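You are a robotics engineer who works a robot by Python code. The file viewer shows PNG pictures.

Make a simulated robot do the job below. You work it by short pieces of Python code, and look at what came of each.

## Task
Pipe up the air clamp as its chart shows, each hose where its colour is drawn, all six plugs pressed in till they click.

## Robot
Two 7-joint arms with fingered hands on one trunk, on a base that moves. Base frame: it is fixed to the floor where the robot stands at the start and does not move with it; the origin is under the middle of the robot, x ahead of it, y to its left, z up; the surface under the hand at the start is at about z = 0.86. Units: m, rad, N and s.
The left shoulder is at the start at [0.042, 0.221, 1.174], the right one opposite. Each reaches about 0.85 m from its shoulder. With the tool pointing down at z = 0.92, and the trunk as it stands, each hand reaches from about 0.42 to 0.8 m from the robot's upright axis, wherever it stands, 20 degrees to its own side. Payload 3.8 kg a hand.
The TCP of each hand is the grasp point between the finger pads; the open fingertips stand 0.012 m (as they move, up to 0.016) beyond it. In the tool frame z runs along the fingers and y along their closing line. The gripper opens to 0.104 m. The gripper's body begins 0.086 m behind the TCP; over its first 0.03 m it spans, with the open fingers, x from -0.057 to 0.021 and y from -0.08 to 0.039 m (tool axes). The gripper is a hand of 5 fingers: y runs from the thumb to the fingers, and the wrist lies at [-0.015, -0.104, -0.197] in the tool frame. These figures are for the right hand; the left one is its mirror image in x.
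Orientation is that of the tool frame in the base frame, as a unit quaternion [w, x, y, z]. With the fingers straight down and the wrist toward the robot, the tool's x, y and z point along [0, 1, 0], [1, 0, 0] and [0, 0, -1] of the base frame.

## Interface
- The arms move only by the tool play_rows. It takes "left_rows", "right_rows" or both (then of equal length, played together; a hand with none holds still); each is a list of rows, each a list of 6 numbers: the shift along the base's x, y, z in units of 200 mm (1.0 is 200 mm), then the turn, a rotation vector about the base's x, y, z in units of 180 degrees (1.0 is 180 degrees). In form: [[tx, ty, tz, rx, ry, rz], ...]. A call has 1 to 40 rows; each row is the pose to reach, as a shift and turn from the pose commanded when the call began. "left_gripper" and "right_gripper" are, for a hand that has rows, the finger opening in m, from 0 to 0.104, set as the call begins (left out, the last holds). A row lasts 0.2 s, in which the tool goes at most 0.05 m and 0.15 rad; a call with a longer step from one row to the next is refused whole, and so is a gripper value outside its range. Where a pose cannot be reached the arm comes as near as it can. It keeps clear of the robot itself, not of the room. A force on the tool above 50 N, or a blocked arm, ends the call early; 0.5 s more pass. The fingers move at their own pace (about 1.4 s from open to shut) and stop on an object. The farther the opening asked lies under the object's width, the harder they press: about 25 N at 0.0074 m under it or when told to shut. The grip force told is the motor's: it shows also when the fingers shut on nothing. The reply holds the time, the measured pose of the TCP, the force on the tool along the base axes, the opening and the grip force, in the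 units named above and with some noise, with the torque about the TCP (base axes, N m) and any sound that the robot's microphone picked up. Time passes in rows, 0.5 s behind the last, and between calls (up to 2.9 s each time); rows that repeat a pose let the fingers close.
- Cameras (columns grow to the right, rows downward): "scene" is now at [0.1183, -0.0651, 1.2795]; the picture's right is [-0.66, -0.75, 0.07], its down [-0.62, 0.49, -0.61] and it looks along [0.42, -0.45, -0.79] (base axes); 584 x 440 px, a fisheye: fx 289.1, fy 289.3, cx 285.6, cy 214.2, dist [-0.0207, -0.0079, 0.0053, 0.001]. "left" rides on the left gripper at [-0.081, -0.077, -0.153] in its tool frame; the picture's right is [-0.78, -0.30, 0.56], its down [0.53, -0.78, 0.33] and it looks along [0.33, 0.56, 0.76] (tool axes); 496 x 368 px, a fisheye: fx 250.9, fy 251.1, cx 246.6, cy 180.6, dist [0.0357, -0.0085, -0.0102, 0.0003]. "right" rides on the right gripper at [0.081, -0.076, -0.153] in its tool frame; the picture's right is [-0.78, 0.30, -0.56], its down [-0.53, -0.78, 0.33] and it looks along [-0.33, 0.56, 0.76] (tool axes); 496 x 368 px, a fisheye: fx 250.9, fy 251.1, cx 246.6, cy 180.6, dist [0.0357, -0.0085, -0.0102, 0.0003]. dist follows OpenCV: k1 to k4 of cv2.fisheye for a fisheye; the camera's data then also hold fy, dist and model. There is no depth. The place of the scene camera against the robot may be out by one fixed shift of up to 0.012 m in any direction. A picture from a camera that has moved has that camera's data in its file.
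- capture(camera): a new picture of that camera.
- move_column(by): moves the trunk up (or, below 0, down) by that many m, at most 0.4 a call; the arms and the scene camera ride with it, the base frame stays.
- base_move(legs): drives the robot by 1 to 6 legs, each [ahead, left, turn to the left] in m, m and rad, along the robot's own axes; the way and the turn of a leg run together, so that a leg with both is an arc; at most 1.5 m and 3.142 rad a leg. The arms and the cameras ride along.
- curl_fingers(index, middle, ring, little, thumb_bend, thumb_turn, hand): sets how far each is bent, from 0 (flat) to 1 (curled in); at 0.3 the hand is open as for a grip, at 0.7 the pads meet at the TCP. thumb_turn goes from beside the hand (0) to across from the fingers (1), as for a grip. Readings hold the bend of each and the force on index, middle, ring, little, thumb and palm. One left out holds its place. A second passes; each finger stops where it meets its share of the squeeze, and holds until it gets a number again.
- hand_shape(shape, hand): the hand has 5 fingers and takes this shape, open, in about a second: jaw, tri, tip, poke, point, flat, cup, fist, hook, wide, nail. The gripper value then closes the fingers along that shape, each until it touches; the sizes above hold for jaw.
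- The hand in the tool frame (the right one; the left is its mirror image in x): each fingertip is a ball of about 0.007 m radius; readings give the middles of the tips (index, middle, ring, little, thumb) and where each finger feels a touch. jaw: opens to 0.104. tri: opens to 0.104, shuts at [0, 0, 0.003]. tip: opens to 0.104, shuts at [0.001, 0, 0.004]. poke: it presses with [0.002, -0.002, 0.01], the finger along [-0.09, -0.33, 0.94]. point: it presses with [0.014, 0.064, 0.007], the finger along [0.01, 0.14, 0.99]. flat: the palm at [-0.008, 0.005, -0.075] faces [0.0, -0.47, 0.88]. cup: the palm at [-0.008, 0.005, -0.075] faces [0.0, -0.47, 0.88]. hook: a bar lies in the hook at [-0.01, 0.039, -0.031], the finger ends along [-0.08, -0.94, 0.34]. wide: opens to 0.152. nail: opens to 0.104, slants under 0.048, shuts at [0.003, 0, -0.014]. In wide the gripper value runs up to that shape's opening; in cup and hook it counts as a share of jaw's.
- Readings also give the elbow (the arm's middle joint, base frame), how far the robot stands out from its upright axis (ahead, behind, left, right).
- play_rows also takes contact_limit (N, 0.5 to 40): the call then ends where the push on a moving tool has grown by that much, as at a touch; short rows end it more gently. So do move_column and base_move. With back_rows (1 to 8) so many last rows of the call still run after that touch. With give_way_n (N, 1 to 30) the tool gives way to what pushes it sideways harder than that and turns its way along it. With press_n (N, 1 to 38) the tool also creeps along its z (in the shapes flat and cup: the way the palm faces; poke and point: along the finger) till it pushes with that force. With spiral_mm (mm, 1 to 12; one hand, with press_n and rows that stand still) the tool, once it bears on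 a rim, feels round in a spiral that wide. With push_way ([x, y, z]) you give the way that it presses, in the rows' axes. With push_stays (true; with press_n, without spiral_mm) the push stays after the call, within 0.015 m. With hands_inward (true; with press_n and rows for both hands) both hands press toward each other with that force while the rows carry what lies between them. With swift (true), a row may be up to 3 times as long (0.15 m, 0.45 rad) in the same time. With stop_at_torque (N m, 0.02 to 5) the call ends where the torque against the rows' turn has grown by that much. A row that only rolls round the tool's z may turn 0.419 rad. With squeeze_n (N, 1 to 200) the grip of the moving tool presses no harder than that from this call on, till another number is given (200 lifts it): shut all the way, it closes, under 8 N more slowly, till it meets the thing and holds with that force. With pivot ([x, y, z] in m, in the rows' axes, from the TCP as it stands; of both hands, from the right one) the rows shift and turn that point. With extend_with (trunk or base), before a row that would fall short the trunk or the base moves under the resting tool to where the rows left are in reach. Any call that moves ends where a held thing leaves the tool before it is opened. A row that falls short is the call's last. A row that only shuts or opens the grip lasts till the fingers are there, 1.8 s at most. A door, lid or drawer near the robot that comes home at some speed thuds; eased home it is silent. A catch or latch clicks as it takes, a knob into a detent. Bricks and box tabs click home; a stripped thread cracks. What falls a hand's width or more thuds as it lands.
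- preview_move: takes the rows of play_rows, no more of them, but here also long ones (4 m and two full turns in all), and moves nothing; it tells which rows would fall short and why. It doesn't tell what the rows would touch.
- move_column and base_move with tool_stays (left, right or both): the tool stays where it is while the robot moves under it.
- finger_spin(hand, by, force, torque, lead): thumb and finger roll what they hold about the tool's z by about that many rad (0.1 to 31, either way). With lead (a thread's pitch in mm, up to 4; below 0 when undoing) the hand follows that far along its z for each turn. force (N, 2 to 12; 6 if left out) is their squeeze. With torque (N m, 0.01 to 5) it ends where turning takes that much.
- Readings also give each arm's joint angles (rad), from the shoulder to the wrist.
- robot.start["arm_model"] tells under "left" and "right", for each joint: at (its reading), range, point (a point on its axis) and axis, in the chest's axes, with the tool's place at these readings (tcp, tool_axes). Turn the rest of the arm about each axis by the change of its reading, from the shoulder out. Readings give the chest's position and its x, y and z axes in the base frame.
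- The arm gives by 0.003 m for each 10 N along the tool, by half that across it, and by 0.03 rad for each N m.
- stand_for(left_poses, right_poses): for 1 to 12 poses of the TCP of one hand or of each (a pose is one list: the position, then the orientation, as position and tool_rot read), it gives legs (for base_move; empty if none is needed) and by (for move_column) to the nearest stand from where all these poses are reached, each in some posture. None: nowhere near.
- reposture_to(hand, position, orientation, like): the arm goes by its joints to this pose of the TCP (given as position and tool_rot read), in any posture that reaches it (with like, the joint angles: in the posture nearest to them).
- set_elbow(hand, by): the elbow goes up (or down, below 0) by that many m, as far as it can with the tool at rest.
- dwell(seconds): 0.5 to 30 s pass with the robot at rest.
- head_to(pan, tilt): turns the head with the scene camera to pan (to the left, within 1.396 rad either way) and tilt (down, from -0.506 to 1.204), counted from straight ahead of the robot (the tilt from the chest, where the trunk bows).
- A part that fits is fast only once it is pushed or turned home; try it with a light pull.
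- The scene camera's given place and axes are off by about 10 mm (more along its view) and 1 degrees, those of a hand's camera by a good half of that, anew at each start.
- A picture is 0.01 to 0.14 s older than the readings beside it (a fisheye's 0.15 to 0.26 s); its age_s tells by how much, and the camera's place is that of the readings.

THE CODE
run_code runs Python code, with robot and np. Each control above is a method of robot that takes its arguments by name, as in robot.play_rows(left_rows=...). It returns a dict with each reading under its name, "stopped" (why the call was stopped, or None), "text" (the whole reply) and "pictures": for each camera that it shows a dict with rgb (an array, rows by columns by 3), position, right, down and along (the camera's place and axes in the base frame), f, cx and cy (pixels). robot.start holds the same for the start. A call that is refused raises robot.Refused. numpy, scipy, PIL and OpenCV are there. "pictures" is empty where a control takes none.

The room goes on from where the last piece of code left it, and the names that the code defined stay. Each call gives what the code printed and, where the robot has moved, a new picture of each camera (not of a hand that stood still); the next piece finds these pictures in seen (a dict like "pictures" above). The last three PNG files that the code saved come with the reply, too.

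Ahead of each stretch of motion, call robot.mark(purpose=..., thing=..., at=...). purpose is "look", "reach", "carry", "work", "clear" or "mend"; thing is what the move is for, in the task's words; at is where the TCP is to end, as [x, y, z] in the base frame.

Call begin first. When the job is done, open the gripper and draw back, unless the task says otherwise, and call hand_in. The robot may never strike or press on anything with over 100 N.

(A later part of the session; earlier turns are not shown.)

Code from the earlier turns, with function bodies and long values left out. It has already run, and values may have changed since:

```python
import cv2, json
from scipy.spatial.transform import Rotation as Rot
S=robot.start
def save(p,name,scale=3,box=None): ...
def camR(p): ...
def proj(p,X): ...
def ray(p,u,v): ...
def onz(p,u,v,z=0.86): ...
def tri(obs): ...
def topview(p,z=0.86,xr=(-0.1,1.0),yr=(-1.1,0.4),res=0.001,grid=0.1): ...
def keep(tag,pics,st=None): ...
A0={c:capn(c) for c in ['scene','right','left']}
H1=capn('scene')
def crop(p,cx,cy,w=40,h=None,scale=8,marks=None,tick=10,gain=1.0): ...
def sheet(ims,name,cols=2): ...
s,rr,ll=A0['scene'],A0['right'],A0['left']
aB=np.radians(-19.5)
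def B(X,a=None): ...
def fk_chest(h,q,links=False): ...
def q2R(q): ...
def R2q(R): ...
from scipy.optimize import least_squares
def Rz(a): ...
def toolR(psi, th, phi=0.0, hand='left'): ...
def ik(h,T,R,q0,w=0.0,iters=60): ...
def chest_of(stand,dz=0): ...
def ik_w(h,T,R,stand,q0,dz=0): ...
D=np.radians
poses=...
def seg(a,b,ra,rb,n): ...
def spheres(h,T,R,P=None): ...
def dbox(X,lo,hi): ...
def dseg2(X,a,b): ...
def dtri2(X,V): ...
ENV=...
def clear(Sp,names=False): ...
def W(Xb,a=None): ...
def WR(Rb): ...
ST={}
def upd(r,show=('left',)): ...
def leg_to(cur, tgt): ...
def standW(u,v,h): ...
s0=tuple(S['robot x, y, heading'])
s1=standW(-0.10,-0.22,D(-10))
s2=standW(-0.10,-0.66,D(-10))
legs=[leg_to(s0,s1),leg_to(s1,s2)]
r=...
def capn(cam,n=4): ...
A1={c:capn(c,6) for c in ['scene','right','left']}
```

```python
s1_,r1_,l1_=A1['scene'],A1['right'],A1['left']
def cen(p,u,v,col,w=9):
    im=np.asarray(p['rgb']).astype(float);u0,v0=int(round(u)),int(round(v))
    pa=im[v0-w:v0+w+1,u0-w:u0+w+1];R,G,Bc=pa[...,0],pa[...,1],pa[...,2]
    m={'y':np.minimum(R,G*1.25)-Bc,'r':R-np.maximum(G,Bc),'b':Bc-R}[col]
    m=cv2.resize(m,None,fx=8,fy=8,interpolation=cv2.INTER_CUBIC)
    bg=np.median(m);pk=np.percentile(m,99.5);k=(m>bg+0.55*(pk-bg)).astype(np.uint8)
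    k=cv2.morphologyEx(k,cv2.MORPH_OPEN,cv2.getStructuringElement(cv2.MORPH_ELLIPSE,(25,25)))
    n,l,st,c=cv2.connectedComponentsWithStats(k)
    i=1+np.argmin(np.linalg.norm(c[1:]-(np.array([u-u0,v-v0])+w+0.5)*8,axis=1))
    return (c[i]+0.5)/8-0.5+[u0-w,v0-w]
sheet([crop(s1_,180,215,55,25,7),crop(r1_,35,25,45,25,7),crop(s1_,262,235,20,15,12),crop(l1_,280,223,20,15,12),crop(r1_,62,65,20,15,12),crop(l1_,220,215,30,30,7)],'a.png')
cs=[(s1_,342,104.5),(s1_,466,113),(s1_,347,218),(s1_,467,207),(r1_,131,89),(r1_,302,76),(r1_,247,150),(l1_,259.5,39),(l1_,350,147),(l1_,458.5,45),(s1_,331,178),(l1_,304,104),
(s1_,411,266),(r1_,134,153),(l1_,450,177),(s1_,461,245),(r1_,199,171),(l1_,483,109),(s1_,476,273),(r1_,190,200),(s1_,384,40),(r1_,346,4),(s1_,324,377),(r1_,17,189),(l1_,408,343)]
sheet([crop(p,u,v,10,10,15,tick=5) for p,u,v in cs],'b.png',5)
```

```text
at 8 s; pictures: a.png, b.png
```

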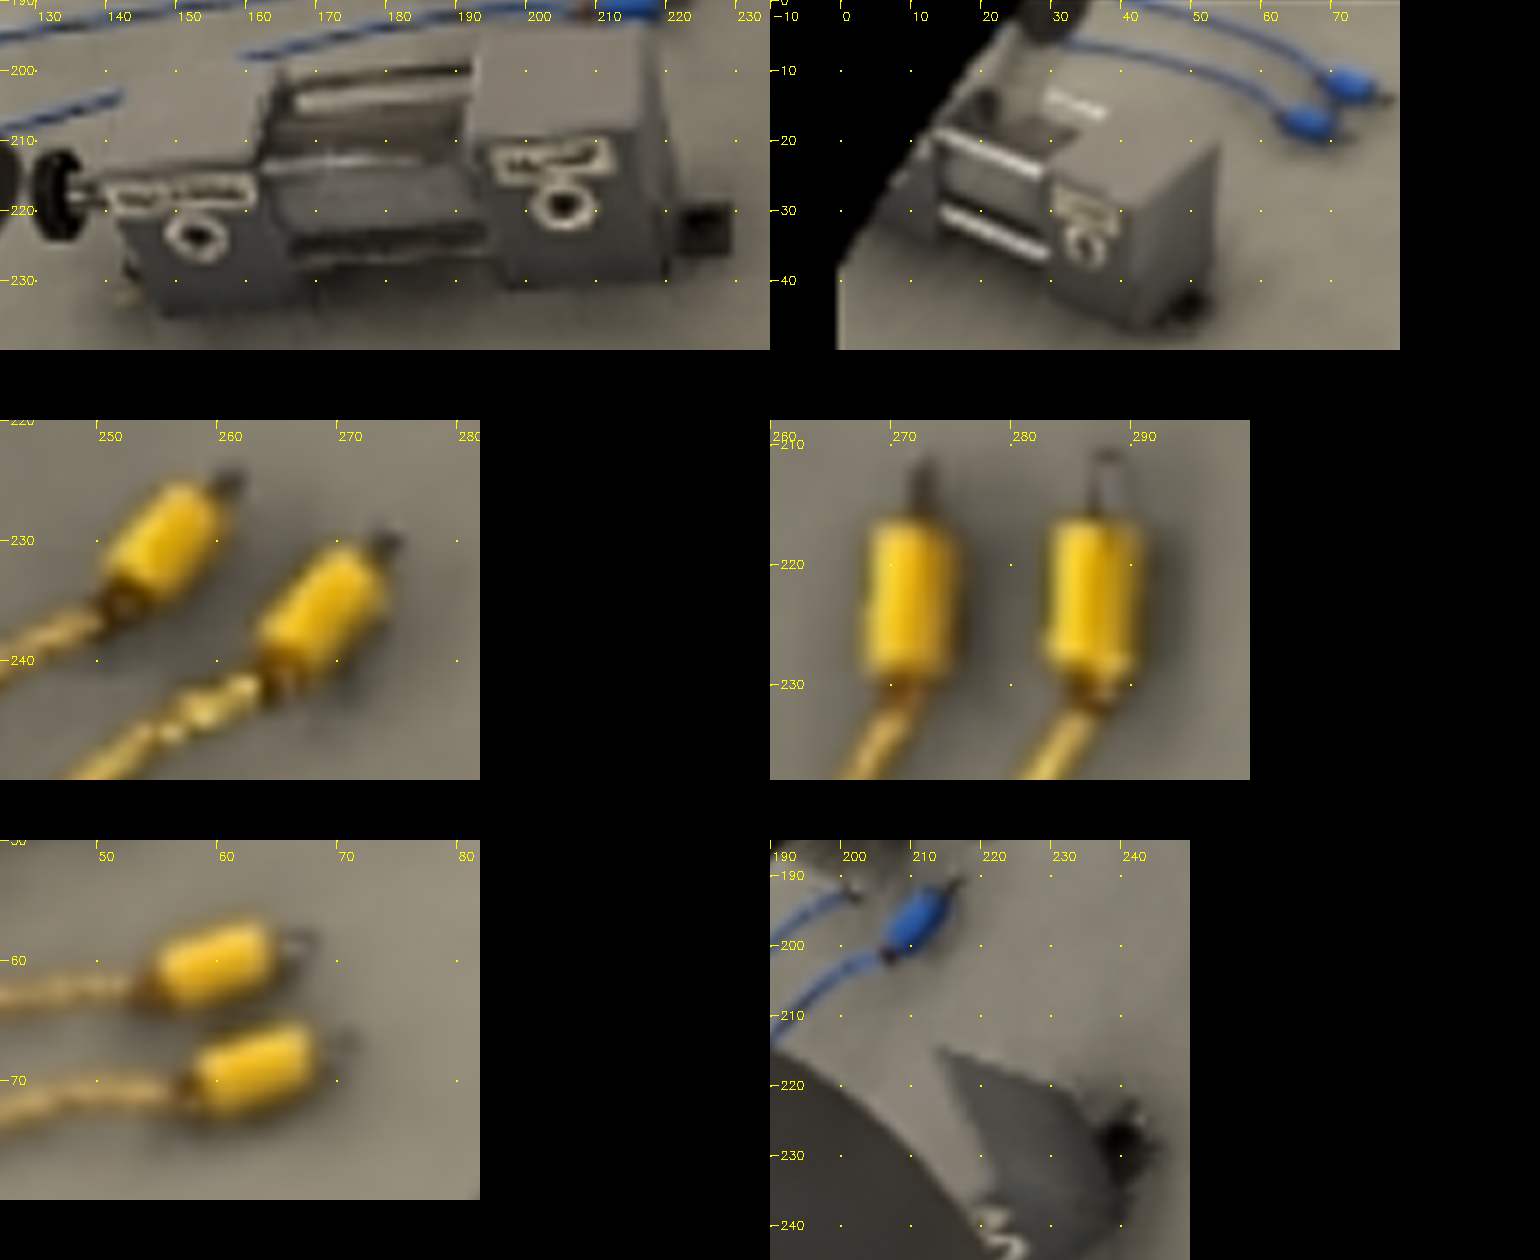

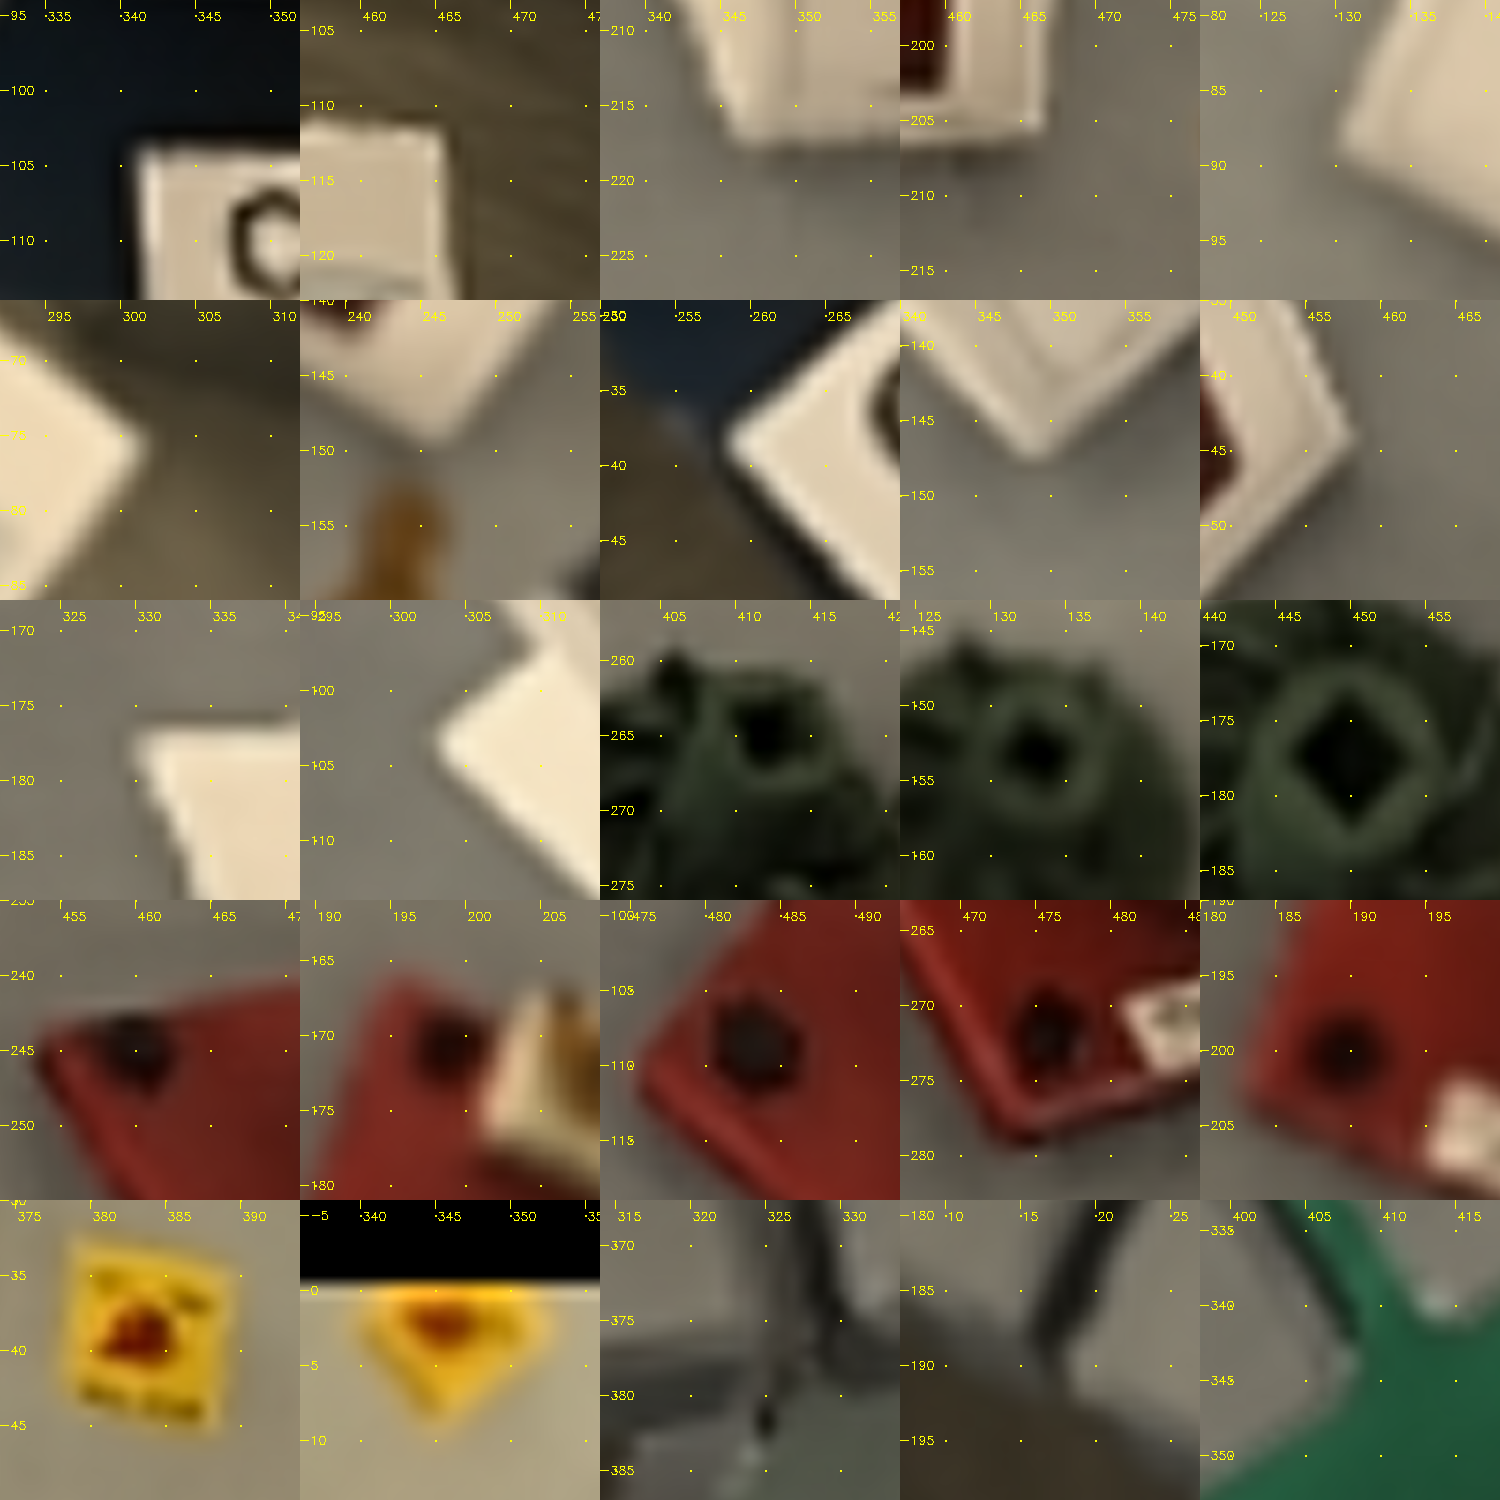

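```python
def dot(p,u,v,w=7,thr=0.4):
    im=np.asarray(p['rgb']).astype(float).max(2);u0,v0=int(round(u)),int(round(v))
    pa=cv2.resize(im[v0-w:v0+w+1,u0-w:u0+w+1],None,fx=8,fy=8,interpolation=cv2.INTER_CUBIC)
    lo=pa.min();hi=np.percentile(pa,70);k=(pa<lo+thr*(hi-lo)).astype(np.uint8)
    k=cv2.morphologyEx(k,cv2.MORPH_OPEN,cv2.getStructuringElement(cv2.MORPH_ELLIPSE,(17,17)))
    n,l,st,c=cv2.connectedComponentsWithStats(k)
    i=1+np.argmin(np.linalg.norm(c[1:]-(w+0.5)*8,axis=1));return (c[i]+0.5)/8-0.5+[u0-w,v0-w]
dots={'dCL':[(s,185.5,190),(H1,414,245.5),(rr,58.5,125.5),(ll,463,276.5)],'dRE':[(s,133,206),(H1,360,231.5),(rr,39,94),(ll,392.5,291.5)],
'dB':[(s,85,221),(H1,305,217),(rr,25,69),(ll,323,299)],'dA':[(s,61,229),(H1,276.5,209),(rr,18.5,55),(ll,290,301)],'dP':[(s,39.5,236.5),(H1,249,202),(rr,13,44)]}
ims=[];DOT={}
for k,L in dots.items():
    DOT[k]=[]
    for p,u,v in L:
        c=dot(p,u,v);DOT[k].append((p,c[0],c[1]));ims.append(crop(p,u,v,10,10,12,marks=[c],tick=5))
for p,u,v in [(s,200,84.5),(H1,471,157),(rr,116,80),(s,242.4,283),(H1,402.4,348),(rr,46.7,202),(ll,473,322),(s,32,338),(H1,173,272),(ll,237,337),(H1,184,102)]: ims.append(crop(p,u,v,10,10,12,tick=5))
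sheet(ims,'a.png',6)
def tips_w(st,h):
    return np.array(st[h+'_fingertips'])@q2R(st[h+'_tool_rot']).T+st[h+'_position']
ims=[]
for p,h in[(l1_,'left'),(r1_,'right'),(s1_,'left')]:
    uv=proj(p,tips_w(p['st'],h));print(uv)
    ims.append(crop(p,uv[:3,0].mean(),uv[:3,1].mean(),30,22,10,marks=uv,gain=1.4));ims.append(crop(p,uv[4,0],uv[4,1],22,22,10,marks=uv,gain=1.4))
sheet(ims,'b.png',2)
```

```text
[[232.5709 166.0548]
 [219.6384 175.8854]
 [202.6907 184.1828]
 [176.7542 187.8836]
 [273.4582 303.9023]]
[[260.2694 165.7273]
 [273.6478 175.894 ]
 [289.6848 184.6277]
 [315.6626 188.3631]
 [221.0899 302.127 ]]
[[321.3132 105.3114]
 [310.7816 105.7208]
 [299.829  102.8409]
 [290.4055  91.8212]
 [321.8269 138.6601]]
at 8 s; pictures: a.png, b.png
```

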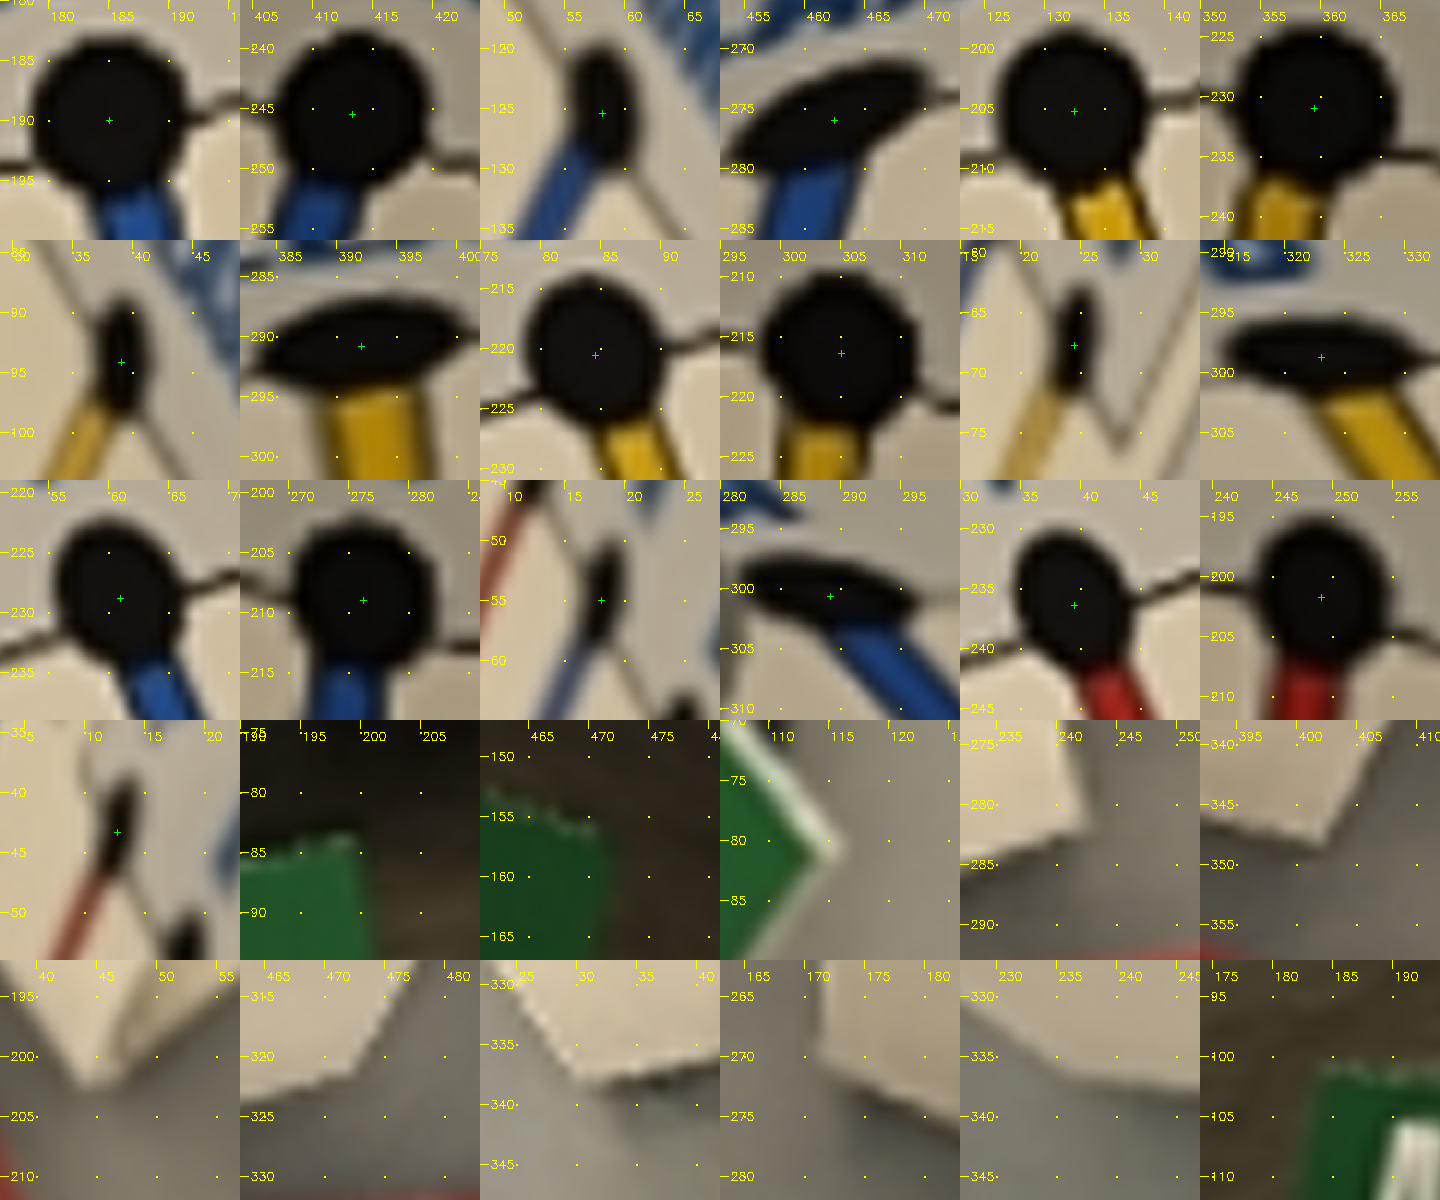

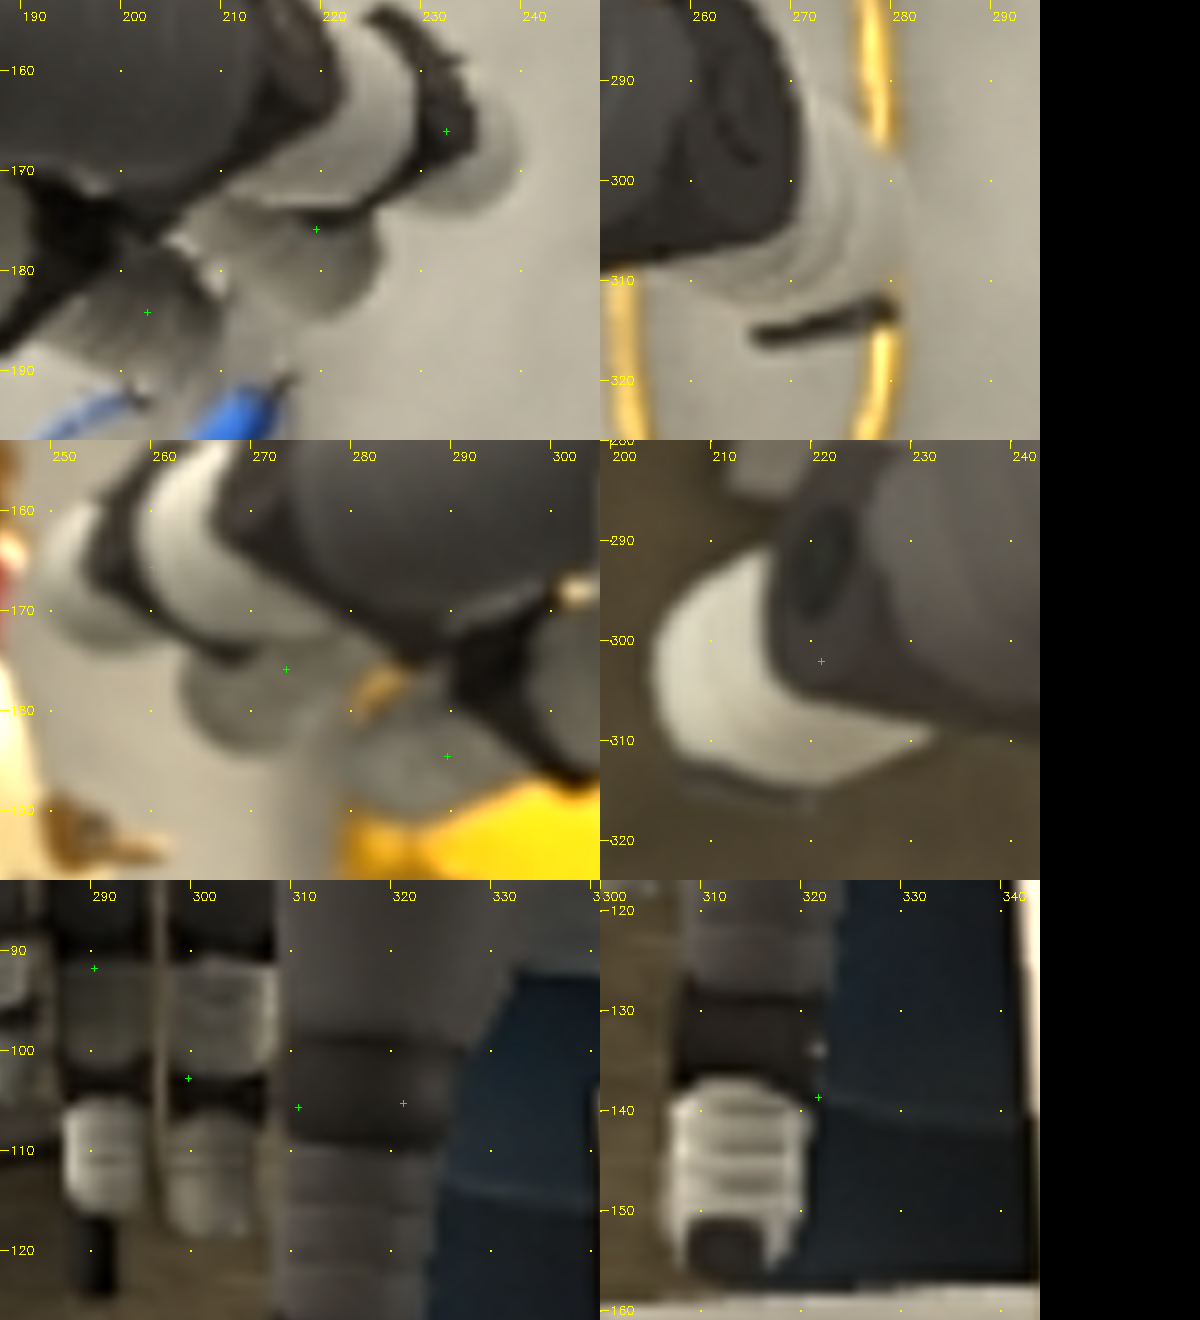

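```python
from scipy.sparse import lil_matrix
VIEWS={}
def reg(name,p,stand):
    p['name']=name;p['stand']=stand;VIEWS[name]=p;return p
for c in A0: reg('A0'+c,A0[c],0)
reg('H1',H1,0)
for c in A1: reg('A1'+c,A1[c],1)
OBS={}   # point -> list of (viewname,u,v,sigma)
def add(k,p,u,v,sg=0.4): 
    L=OBS.setdefault(k,[]);L[:]=[o for o in L if o[0]!=p['name']];L.append((p['name'],float(u),float(v),sg))
for k,L in DOT.items():
    for p,u,v in L: add(k,p,u,v,0.4)
for k,L in {'P':[(rr,136.3,130.2),(ll,448,159.5)],'A':[(s,227.2,159.2),(rr,149.3,147.5),(ll,475.7,152.3)],'B':[(s,251,154),(rr,163,165.2)],
 'REL':[(s,354,136.8),(rr,235.3,251.7),(s1_,153,223.6)],'CL':[(s,398.5,131.7),(s1_,205.3,219.2),(r1_,35,34.8)],
 'chTR':[(s,199.6,83.7),(H1,471.3,156.2),(rr,114.5,81)],'chBR':[(s,241,282.2),(H1,402.2,348.6),(rr,44.5,203.3),(ll,472.2,321.3)],'chBL':[(s,30.6,338.3),(H1,171.2,270.2),(ll,235.5,336.2)],
 'cTL':[(s1_,341,103.7),(l1_,258,38.5)],'cTR':[(s1_,465.6,111.3),(r1_,302,75.3)],'cBL':[(s1_,346.2,217.8),(r1_,130.2,89.3),(l1_,348.8,148)],'cBR':[(s1_,466.7,205.8),(r1_,246.3,150),(l1_,458.4,44.2)],
 'cF':[(s1_,330,176.3),(l1_,302.8,103.4)],'imp':[(s1_,412,265),(r1_,133.2,153),(l1_,450,177.4)],'bolt1':[(s1_,460,245),(r1_,198.6,171),(l1_,483.2,108.7)],'bolt2':[(s1_,475.7,272.4),(r1_,189.4,200.2)],
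 'sign':[(s1_,383.3,39),(r1_,345.6,2.3)]}.items():
    for p,u,v in L: add(k,p,u,v,0.5)
for k,col,L in [('y1','y',[(s,428.7,141),(rr,288.3,326),(s1_,255.7,230),(l1_,271.5,223),(r1_,60,60.3)]),('y2','y',[(s,440.3,145),(rr,290.3,339.2),(s1_,268.7,235.7),(l1_,287,222.8),(r1_,63.3,69)]),
   ('r1','r',[(s,303.2,291.2),(H1,443.5,385.6),(rr,50,251.6),(s1_,53,326)]),('r2','r',[(s,312.2,313.2),(H1,438,408.3),(rr,35.3,263.4),(s1_,49,340)]),
   ('b1','b',[(s,357,102.3),(s1_,214.5,184),(r1_,73,12.3)]),('b2','b',[(s,365,109),(s1_,215,190.3),(r1_,66.7,17.4),(l1_,211,196.3)])]:
    for p,u,v in L:
        try:
            c=cen(p,u,v,col,11 if col=='r' else 8)
        except Exception as e: c=(u,v);print('fail',k,p['name'])
        if np.hypot(c[0]-u,c[1]-v)>1.5: print('far',k,p['name'],c,u,v);c=(u,v)
        add(k,p,c[0],c[1],0.5)
TIPOBS=[('A1left','left',0,233.3,167.5,0.8),('A1left','left',1,219.8,178.5,0.8),('A1left','left',2,203.5,186,1.2),('A1left','left',4,272.5,304,1.5),
 ('A1right','right',0,255,167.3,0.8),('A1right','right',1,269.5,178,0.8),('A1right','right',2,286,185,1.2),('A1right','right',4,213.5,303.5,1.5),
 ('A1scene','left',1,302,114.3,1),('A1scene','left',2,291.2,112,1),('A1scene','left',4,313.3,149.5,1.5)]
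CAL={'cam':{c:np.zeros(6) for c in('scene','left','right')},'stand':{0:np.zeros(3)},'view':{},'pts':{}}
STANDC={0:np.array(S['robot x, y, heading']),1:np.array(ST['robot x, y, heading'])}
def corr(p,cam=None,stand=None,view=None,usestand=True):
    e=CAL['cam'][p['cam']] if cam is None else cam
    R=camR(p);U,_,Vt=np.linalg.svd(R);R=U@Vt
    o=np.array(p['position'])+R@e[:3];R=R@Rot.from_rotvec(e[3:]).as_matrix()
    v=CAL['view'].get(p.get('name'),np.zeros(6)) if view is None else view
    o=o+v[:3];R=Rot.from_rotvec(v[3:]).as_matrix()@R
    if usestand:
        sd=CAL['stand'].get(p.get('stand'),np.zeros(3)) if stand is None else stand
        c=np.r_[STANDC[p['stand']][:2],0];o=Rz(sd[2])@(o-c)+c+[sd[0],sd[1],0];R=Rz(sd[2])@R
    q=dict(p);q.update(position=o,right=R[:,0],down=R[:,1],along=R[:,2]);return q
ZP={}  # point -> (height over table, sigma)
for k in('y1','y2','r1','r2','b1','b2'): ZP[k]=(0.008,0.0008)
for k in('chBR','chBL','cBL','cBR','cF'): ZP[k]=(0.002,0.002)
SSIG=[0.003,0.003,0.003]
def BA(verbose=True,ref=0):
    cams=['scene','left','right'];stands=sorted({v['stand'] for v in VIEWS.values()}-{ref})
    vn=[n for n in VIEWS if any(o[0]==n for L in OBS.values() for o in L)];pn=[k for k,L in OBS.items() if len(L)>=2]
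    CAL['stand'][ref]=np.zeros(3)
    for k in pn:
        if k not in CAL['pts']: CAL['pts'][k]=tri([(corr(VIEWS[n]),u,v) for n,u,v,_ in OBS[k]])[0]
    x0=np.r_[np.concatenate([CAL['cam'][c] for c in cams]),np.concatenate([CAL['stand'].get(s_,np.zeros(3)) for s_ in stands]),np.concatenate([CAL['view'].get(n,np.zeros(6)) for n in vn]),np.concatenate([CAL['pts'][k] for k in pn]),CAL.get('zt',0.86)]
    i1=18;i2=i1+3*len(stands);i3=i2+6*len(vn)
    byv={n:[(pn.index(k),o[1],o[2],o[3]) for k in pn for o in OBS[k] if o[0]==n] for n in vn}
    byv={n:np.array(L).reshape(-1,4) for n,L in byv.items()}
    def un(x):
        sd={s_:x[i1+3*i:i1+3*i+3] for i,s_ in enumerate(stands)};sd[ref]=np.zeros(3)
        return {c:x[6*i:6*i+6] for i,c in enumerate(cams)},sd,{n:x[i2+6*i:i2+6*i+6] for i,n in enumerate(vn)},x[i3:-1].reshape(-1,3),x[-1]
    def f(x,rep=False):
        cm,sd,vw,X,zt=un(x);res=[]
        for n in vn:
            p=VIEWS[n];a=byv[n]
            if len(a):
                q=corr(p,cm[p['cam']],sd[p['stand']],vw[n]);e=proj(q,X[a[:,0].astype(int)])-a[:,1:3]
                if rep:
                    bad=[(pn[int(i)],np.round(ee,1).tolist()) for i,ee,sg in zip(a[:,0],e,a[:,3]) if np.hypot(*ee)>2.5*sg]
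                    if bad or verbose>1: print(n,'rms %.2f'%np.sqrt((e**2).mean()),bad)
                res.append((e/a[:,3:4]).ravel())
            res.append(vw[n]/([0.0004]*3+[0.0015]*3))
        for n,h,i,u,v,sg in TIPOBS:
            p=VIEWS[n];q=corr(p,cm[p['cam']],None,np.zeros(6),False);e=proj(q,tips_w(p['st'],h)[i])-[u,v];res.append(e/sg)
            if rep and verbose>1: print('tip',n,i,e)
        for c in cams: res.append(cm[c]/(np.array([0.008,0.008,0.012]+[0.015]*3)*(1 if c=='scene' else 0.6)))
        for s_ in stands: res.append(sd[s_]/SSIG)
        res.append([(X[pn.index(k)][2]-zt-h)/sg for k,(h,sg) in ZP.items() if k in pn]);res.append([(zt-ZT0[0])/ZT0[1]])
        return np.concatenate(res)
    o=least_squares(f,x0,x_scale=0.003,loss='soft_l1',f_scale=2.0,max_nfev=30)
    cm,sd,vw,X,zt=un(o.x);CAL['cam']=cm;CAL['stand'].update(sd);CAL['view']=vw;CAL['zt']=zt
    for k,x in zip(pn,X): CAL['pts'][k]=x
    cov=np.linalg.pinv(o.jac.T@o.jac);sdv=np.sqrt(np.diag(cov));CAL['sd']={k:sdv[i3+3*i:i3+3*i+3] for i,k in enumerate(pn)}
    if verbose:
        f(o.x,True);print('cost',round(o.cost,1),'zt',round(zt,4),'+-',round(sdv[-1],4))
        for i,c in enumerate(cams): print(c,cm[c],'sd',sdv[6*i:6*i+6])
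        print(sd)
ZT0=(0.86,0.005)
BA(2)
for k,X in CAL['pts'].items(): print(k,X,'bench',B(X),CAL['sd'][k])
```

```text
far r1 A1scene [ 51.5006 325.365 ] 53 326
far r2 A1scene [ 47.2772 339.0902] 49 340
A0scene rms 0.36 [('chBR', [1.4, 0.0])]
A0right rms 0.24 []
A0left rms 0.18 []
H1 rms 0.22 []
A1scene rms 0.22 []
A1right rms 0.22 []
A1left rms 0.15 []
tip A1left 0 [-0.0008  0.1008]
tip A1left 1 [ 0.5359 -1.362 ]
tip A1left 2 [-0.0986 -0.7938]
tip A1left 4 [0.3324 1.4531]
tip A1right 0 [ 0.1691 -0.23  ]
tip A1right 1 [-0.69  -0.846]
tip A1right 2 [-0.9637  0.8264]
tip A1right 4 [ 0.9579 -0.1195]
tip A1scene 1 [ 0.145  -0.1271]
tip A1scene 2 [-0.1655 -0.5399]
tip A1scene 4 [-1.7828 -0.4665]
cost 35.1 zt 0.8609 +- 0.0018
scene [ 0.0118 -0.0095  0.0018  0.0127  0.0006  0.0109] sd [0.0011 0.0011 0.0011 0.0023 0.0023 0.0018]
left [-0.0004 -0.0038 -0.001  -0.0111 -0.0005 -0.0076] sd [0.0008 0.0009 0.0012 0.0037 0.0032 0.0027]
right [ 0.0058 -0.001  -0.0001  0.0011 -0.0063  0.0036] sd [0.0008 0.0008 0.0012 0.0027 0.0028 0.0018]
{1: array([ 0.0006, -0.0011, -0.0037]), 0: array([0., 0., 0.])}
dCL [ 0.3831 -0.1625  1.0098] bench [ 0.4154 -0.0253  1.0098] [0.001  0.0006 0.0014]
dRE [ 0.4078 -0.0905  1.0096] bench [0.4146 0.0508 1.0096] [0.001  0.0007 0.0015]
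dB [ 0.4323 -0.0184  1.0092] bench [0.4136 0.1269 1.0092] [0.0011 0.0008 0.0015]
dA [0.4456 0.0215 1.0088] bench [0.4129 0.169  1.0088] [0.0011 0.0009 0.0015]
dP [0.459  0.0619 1.0093] bench [0.412  0.2115 1.0093] [0.0018 0.0012 0.0019]
P [ 0.523  -0.2572  0.9041] bench [ 0.5789 -0.0679  0.9041] [0.0019 0.0011 0.0029]
A [ 0.505  -0.3038  0.9048] bench [ 0.5774 -0.1178  0.9048] [0.0018 0.0011 0.0023]
B [ 0.4867 -0.3501  0.9058] bench [ 0.5756 -0.1675  0.9058] [0.0023 0.0013 0.0029]
REL [ 0.3982 -0.5811  0.9057] bench [ 0.5693 -0.4149  0.9057] [0.0019 0.0019 0.0023]
CL [ 0.3489 -0.7157  0.9031] bench [ 0.5678 -0.5582  0.9031] [0.0022 0.0023 0.0023]
chTR [ 0.4315 -0.2272  1.1249] bench [ 0.4826 -0.0701  1.1249] [0.0013 0.0008 0.0013]
chBR [ 0.2888 -0.179   0.8637] bench [ 0.332  -0.0723  0.8637] [0.0013 0.0009 0.0022]
chBL [0.4259 0.2238 0.8621] bench [0.3268 0.3532 0.8621] [0.0017 0.002  0.0024]
cTL [ 0.3539 -1.1106  1.1294] bench [ 0.7043 -0.9287  1.1294] [0.0069 0.0055 0.0041]
cTR [ 0.2032 -1.5044  1.1306] bench [ 0.6938 -1.3502  1.1306] [0.0053 0.007  0.0033]
cBL [ 0.2207 -1.0617  0.8615] bench [ 0.5624 -0.9271  0.8615] [0.0026 0.003  0.0025]
cBR [ 0.0662 -1.4564  0.8636] bench [ 0.5486 -1.3507  0.8636] [0.0033 0.0048 0.0025]
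cF [ 0.3997 -1.1314  0.8633] bench [ 0.7545 -0.9331  0.8633] [0.0037 0.0039 0.0027]
imp [-0.0064 -1.0823  0.8906] bench [ 0.3553 -1.0223  0.8906] [0.0024 0.0029 0.0029]
bolt1 [-0.0306 -1.2706  0.8732] bench [ 0.3953 -1.2079  0.8732] [0.0029 0.0039 0.0033]
bolt2 [-0.1178 -1.2359  0.8726] bench [ 0.3015 -1.2044  0.8726] [0.0029 0.0041 0.0041]
sign [ 1.8294 -2.7752  1.1023] bench [ 2.6509 -2.0053  1.1023] [0.0562 0.0545 0.0105]
y1 [ 0.2875 -0.8255  0.8688] bench [ 0.5466 -0.6822  0.8688] [0.002  0.0023 0.0019]
y2 [ 0.2543 -0.8458  0.8689] bench [ 0.5221 -0.7124  0.8689] [0.0019 0.0024 0.0019]
r1 [ 0.2149 -0.2417  0.8688] bench [ 0.2833 -0.1561  0.8688] [0.0011 0.001  0.0019]
r2 [ 0.1795 -0.2267  0.8687] bench [ 0.2448 -0.1537  0.8687] [0.0011 0.001  0.0019]
b1 [ 0.5365 -0.7916  0.8691] bench [ 0.7699 -0.5671  0.8691] [0.0029 0.0027 0.002 ]
b2 [ 0.4997 -0.7824  0.8691] bench [ 0.7322 -0.5707  0.8691] [0.0027 0.0025 0.0019]
at 8 s; pictures: none, as the robot has not moved
```

```python
def colmap(p,col):
    im=np.asarray(p['rgb']).astype(np.float32);R,G,Bc=im[...,0],im[...,1],im[...,2]
    return {'y':np.minimum(R,G*1.25)-Bc,'r':R-np.maximum(G,Bc),'b':Bc-R}[col]
def cylpts(c,d,L,r,n=40):
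    d=d/np.linalg.norm(d);a=np.cross(d,[0,0,1.]);a/=np.linalg.norm(a);b=np.cross(d,a);t=np.linspace(0,2*np.pi,n,endpoint=False)
    ring=r*(np.outer(np.cos(t),a)+np.outer(np.sin(t),b));return np.vstack([c+d*L/2+ring,c-d*L/2+ring])
def hull(q,X):
    uv=proj(q,X);return uv[cv2.convexHull(uv.astype(np.float32),returnPoints=False)[:,0]]
def sdist(H,P):
    e=np.roll(H,-1,0)-H;ln=np.linalg.norm(e,axis=1);k=ln>1e-9;H=H[k];e=e[k]/ln[k,None];n=np.c_[e[:,1],-e[:,0]]
    if ((H.mean(0)-H[0])@n[0])>0: n=-n
    return ((P[:,None,:]-H[None])*n[None]).sum(2).max(1)
def contour(p,uv,col,w,thr=0.5,op=3.0):
    m=colmap(p,col);u0,v0=int(round(uv[0]))-w,int(round(uv[1]))-w;sc=6
    pa=cv2.warpAffine(m,np.array([[sc,0,-u0*sc],[0,sc,-v0*sc]],float),(2*w*sc,2*w*sc),flags=cv2.INTER_CUBIC)
    bg=np.percentile(pa,30);pk=np.percentile(pa[pa>bg+0.5*(pa.max()-bg)],50);k=(pa>bg+thr*(pk-bg)).astype(np.uint8)
    kk=int(op*sc)|1;k=cv2.morphologyEx(k,cv2.MORPH_OPEN,cv2.getStructuringElement(cv2.MORPH_ELLIPSE,(kk,kk)))
    cs,_=cv2.findContours(k,cv2.RETR_EXTERNAL,cv2.CHAIN_APPROX_NONE)
    c=max(cs,key=lambda c:cv2.pointPolygonTest(c,(float((uv[0]-u0)*sc),float((uv[1]-v0)*sc)),True))
    c=c[:,0,:].astype(float);return c[::max(1,len(c)//80)]/sc+[u0,v0]
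def dirv(psi,el=0.): return np.array([np.cos(psi)*np.cos(el),np.sin(psi)*np.cos(el),np.sin(el)])
PL=dict(L=0.028,r=0.008)
def fitplug(views,c0_,psi0,col,freesize=False,zfix=None,freeel=False,name='fit.png',thr=0.5):
    Q=[corr(p) for p in views];Cs=[]
    for q in Q:
        uv=proj(q,c0_);sc=q['f']/np.linalg.norm(c0_-q['position']);Cs.append(contour(q,uv,col,int(sc*0.03)+3,thr,max(3,sc*0.0075)))
    def f(x):
        X=cylpts(x[:3],dirv(x[3],x[4]),x[5],x[6]);res=[sdist(hull(q,X),c)/0.5/3 for q,c in zip(Q,Cs)]
        res.append([x[4]/(0.3 if freeel else 0.002),(x[5]-PL['L'])/(0.01 if freesize else 1e-4),(x[6]-PL['r'])/(0.01 if freesize else 1e-4),0 if zfix is None else (x[2]-zfix)/0.0005])
        return np.concatenate(res)
    o=least_squares(f,np.r_[c0_,psi0,0,PL['L'],PL['r']],x_scale=[.001]*3+[.05,.05,.001,.001],diff_step=None,loss='soft_l1',f_scale=0.3);x=o.x
    ims=[]
    for q,c in zip(Q,Cs):
        uv=proj(q,x[:3]);sc=q['f']/np.linalg.norm(x[:3]-q['position']);w=int(sc*0.04)+3;H=hull(q,cylpts(x[:3],dirv(x[3],x[4]),x[5],x[6]))
        ims.append(crop(q,uv[0],uv[1],w,w,int(240/w),marks=[(a,b,(255,0,255)) for a,b in c]+[(a,b) for a,b in H]+[tuple(proj(q,x[:3]+dirv(x[3],x[4])*(x[5]/2+0.014)))+((0,255,255),)]))
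    if name: sheet(ims,name,3)
    print('plug',x[:3],'bench',B(x[:3]),'psi_b %.1f el %.1f L %.4f r %.4f cost %.1f'%(np.degrees(x[3]-aB),np.degrees(x[4]),x[5],x[6],o.cost));return x
fy1=fitplug([l1_,s1_,r1_,rr],CAL['pts']['y1'],D(-67),'y',True,name='a.png')
fy2=fitplug([l1_,s1_,r1_,rr],CAL['pts']['y2'],D(-67),'y',True,name=None)
fr1=fitplug([s,H1,rr],CAL['pts']['r1'],D(-110),'r',True,name='b.png')
fr2=fitplug([s,H1,rr],CAL['pts']['r2'],D(-110),'r',True,name=None)
```

```text
plug [ 0.2869 -0.8255  0.8688] bench [ 0.546  -0.6824  0.8688] psi_b -37.2 el -0.0 L 0.0222 r 0.0072 cost 12.1
plug [ 0.2537 -0.8459  0.8685] bench [ 0.5215 -0.7127  0.8685] psi_b -38.4 el -0.0 L 0.0233 r 0.0072 cost 10.8
plug [ 0.2149 -0.2418  0.8679] bench [ 0.2833 -0.1562  0.8679] psi_b -94.3 el 0.0 L 0.0237 r 0.0071 cost 6.3
plug [ 0.1795 -0.2267  0.8677] bench [ 0.2449 -0.1538  0.8677] psi_b -94.0 el 0.0 L 0.0241 r 0.0071 cost 6.9
at 8 s; pictures: a.png, b.png
```

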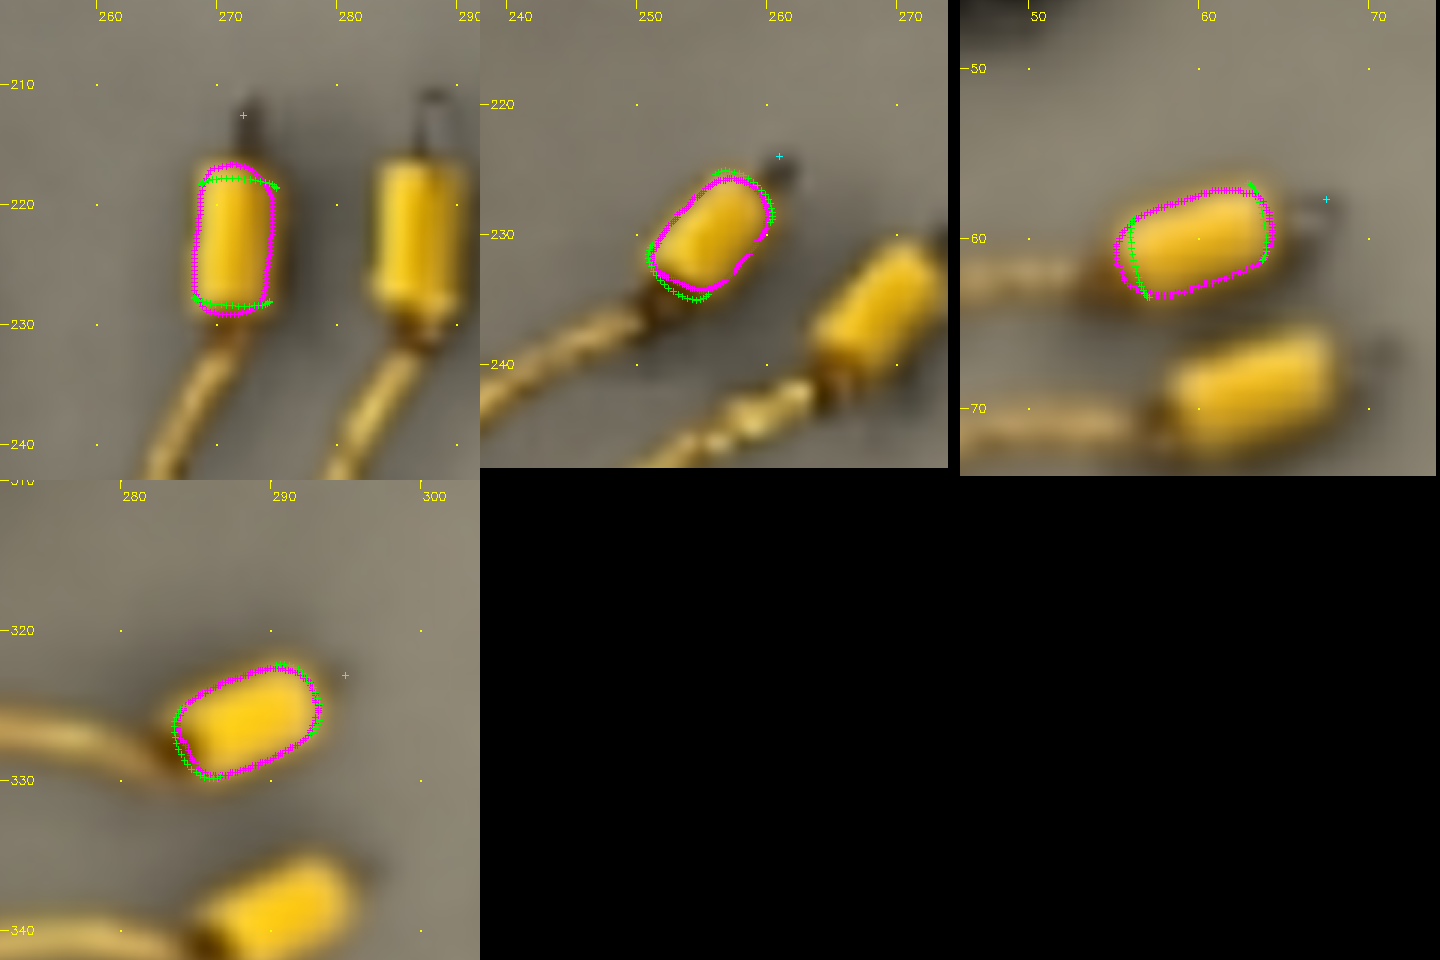

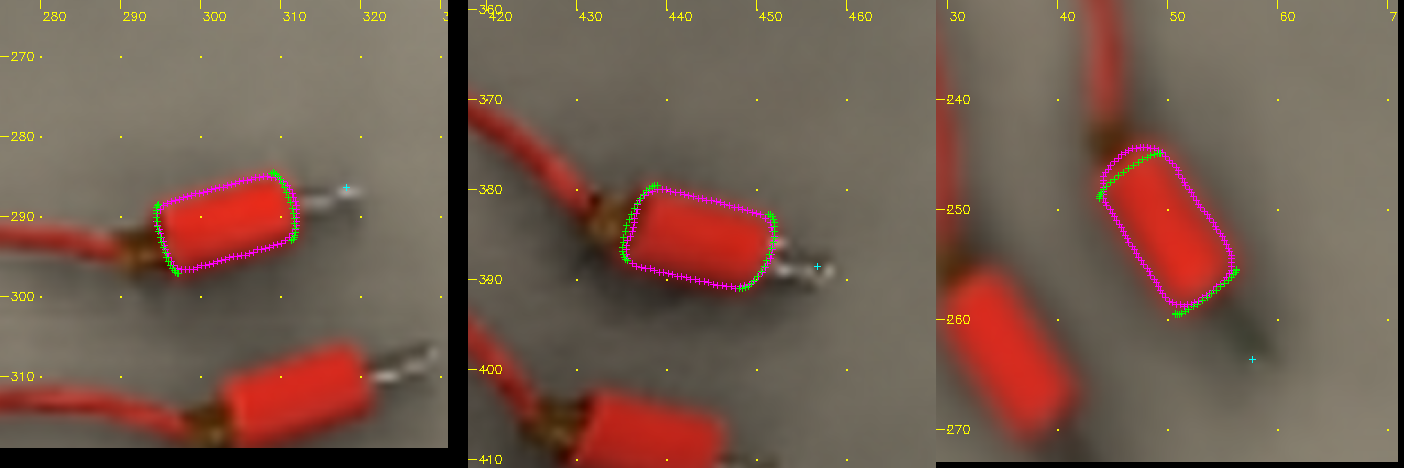

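```python
from scipy.spatial.transform import Slerp
from scipy.interpolate import PchipInterpolator, CubicSpline
CMD={}
def sync(h='left'): CMD[h]=(np.array(ST[h+'_position'],float),q2R(ST[h+'_tool_rot']))
def path(h,wps,vmax=0.04,wmax=0.11,nmin=2,n=None):
    T0,R0=CMD[h];Ts=[T0]+[np.array(w[0],float) for w in wps];Rs=[R0]
    for w in wps: Rs.append(Rs[-1] if w[1] is None else w[1])
    seglen=[max(np.linalg.norm(Ts[i+1]-Ts[i])/vmax,Rot.from_matrix(Rs[i+1]@Rs[i].T).magnitude()/wmax,1e-3) for i in range(len(wps))]
    sk=np.r_[0,np.cumsum(seglen)];pos=PchipInterpolator(sk,np.array(Ts));sl=Slerp(sk,Rot.from_matrix(Rs))
    N=n or max(nmin,int(np.ceil(sk[-1]+1.5)))
    while True:
        t=np.arange(0,N+1)/N;a=min(0.5,2.0/N)   # eased ends
        tt=np.linspace(0,1,401);vel=np.minimum(1,np.minimum(tt,1-tt)/a+0.15);cs=np.r_[0,np.cumsum((vel[1:]+vel[:-1])/2)];sv=np.clip(np.interp(t,tt,cs/cs[-1])*sk[-1],0,sk[-1])
        P=pos(sv);Rr=sl(sv)
        if np.linalg.norm(np.diff(P,axis=0),axis=1).max()<0.0485 and (Rr[1:]*Rr[:-1].inv()).magnitude().max()<0.145: break
        N+=1
    return [(P[i],Rr[i].as_matrix()) for i in range(1,N+1)]
def rows_of(h,pl):
    T0,R0=CMD[h];return [[float(x) for x in np.r_[(T-T0)/0.2,Rot.from_matrix(R@R0.T).as_rotvec()/np.pi]] for T,R in pl]
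def prev(h,pl):
    r=robot.preview_move(**{h+'_rows':rows_of(h,pl)});print('preview:',r['text']);return r
def play(h,pl,grip=None,hold=0,quiet=False,**kw):
    pl=list(pl)+[pl[-1]]*hold
    a={h+'_rows':rows_of(h,pl)}
    if grip is not None: a[h+'_gripper']=float(grip)
    r=robot.play_rows(**a,**kw)
    if quiet: ST.update({k:v for k,v in r.items() if k not in('pictures','text')})
    else: upd(r,(h,))
    if r['stopped'] is None and 'press_n' not in kw and 'give_way_n' not in kw: CMD[h]=pl[-1]
    else: sync(h)
    T,R=pl[-1];e=np.array(r[h+'_position'])-T;er=Rot.from_matrix(q2R(r[h+'_tool_rot'])@R.T).as_rotvec()
    if not quiet: print('   n=%d err_b'%len(pl),np.round(B(e),4),'rot',np.round(B(er),3))
    return r
def chk(h,pl,q0=None):
    # own IK + clearance along a path (base frame poses)
    q=np.array(ST[h+'_joint angles'] if q0 is None else q0);c=np.array(ST['chest position']);C=np.array(ST['chest axes']).T;best={};emax=0
    for i,(T,R) in enumerate(pl):
        q,e=ik(h,C.T@(T-c),C.T@R,q);emax=max(emax,e);P=fk_chest(h,q,True)[2]@C.T+c
        for k,v in clear(spheres(h,B(T),Rz(-aB)@R,P@Rz(-aB).T),True).items():
            if k not in best or v[0]<best[k][0]: best[k]=v+(i,)
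    print('ik err %.4f'%emax,'q end',np.round(q,2),{k:v for k,v in best.items() if v[0]<0.06})
ENV.update(cb=(0.332,0.863),ct=(0.484,1.126),cv=(-0.072,0.355))
PL.update(L=0.024,r=0.0073)
TH=D(9)
Rg=toolR(D(-38)+aB,TH);Tg=np.array([0.2869,-0.8255,0.8688])
sync('left');sync('right')
robot.mark(purpose='reach',thing='yellow hose plug',at=list(Tg))
r=upd(robot.hand_shape(shape='tri',hand='left'));print(r['left_fingertips'],r['left_bend'])
sync('left')
pl=path('left',[(Tg+[0,0,0.065]-0.01*dirv(D(-38)+aB),Rg)])
chk('left',pl);prev('left',pl)
```

```text
t=9.1 stopped=None
left pos [ 0.0995 -0.8542  1.2168] bench [ 0.3789 -0.772   1.2168] F [-0.4, 0.1, 0.7] Fb [-0.4 -0.   0.7] T [-0.05, 0.01, 0.0] open 0.1019 grip 0.0 ff [0.0, 0.0, 0.0, 0.1, 0.1, 0.1]
   q [1.374, 0.124, -0.834, 1.663, 0.628, -2.011, 0.962] elbow_b [ 0.244 -0.484  1.207]
[[-0.0089, 0.0582, 0.0024], [0.0089, 0.0595, 0.0039], [0.0248, -0.0071, -0.051], [0.0362, -0.0097, -0.0554], [0.0006, -0.0602, 0.0022]] [0.31, 0.3, 0.92, 0.92, 0.3, 0.97]
ik err 0.0002 q end [ 1.05  0.09 -0.95  1.    0.14 -1.65  1.78] {}
preview: every row is in reach
left fingertips at the last pose, as now bent (base frame): [[0.337, -0.793, 0.932], [0.328, -0.777, 0.928], [0.259, -0.792, 0.98], [0.251, -0.784, 0.983], [0.232, -0.849, 0.932]]
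at 9 s; pictures: scene
```

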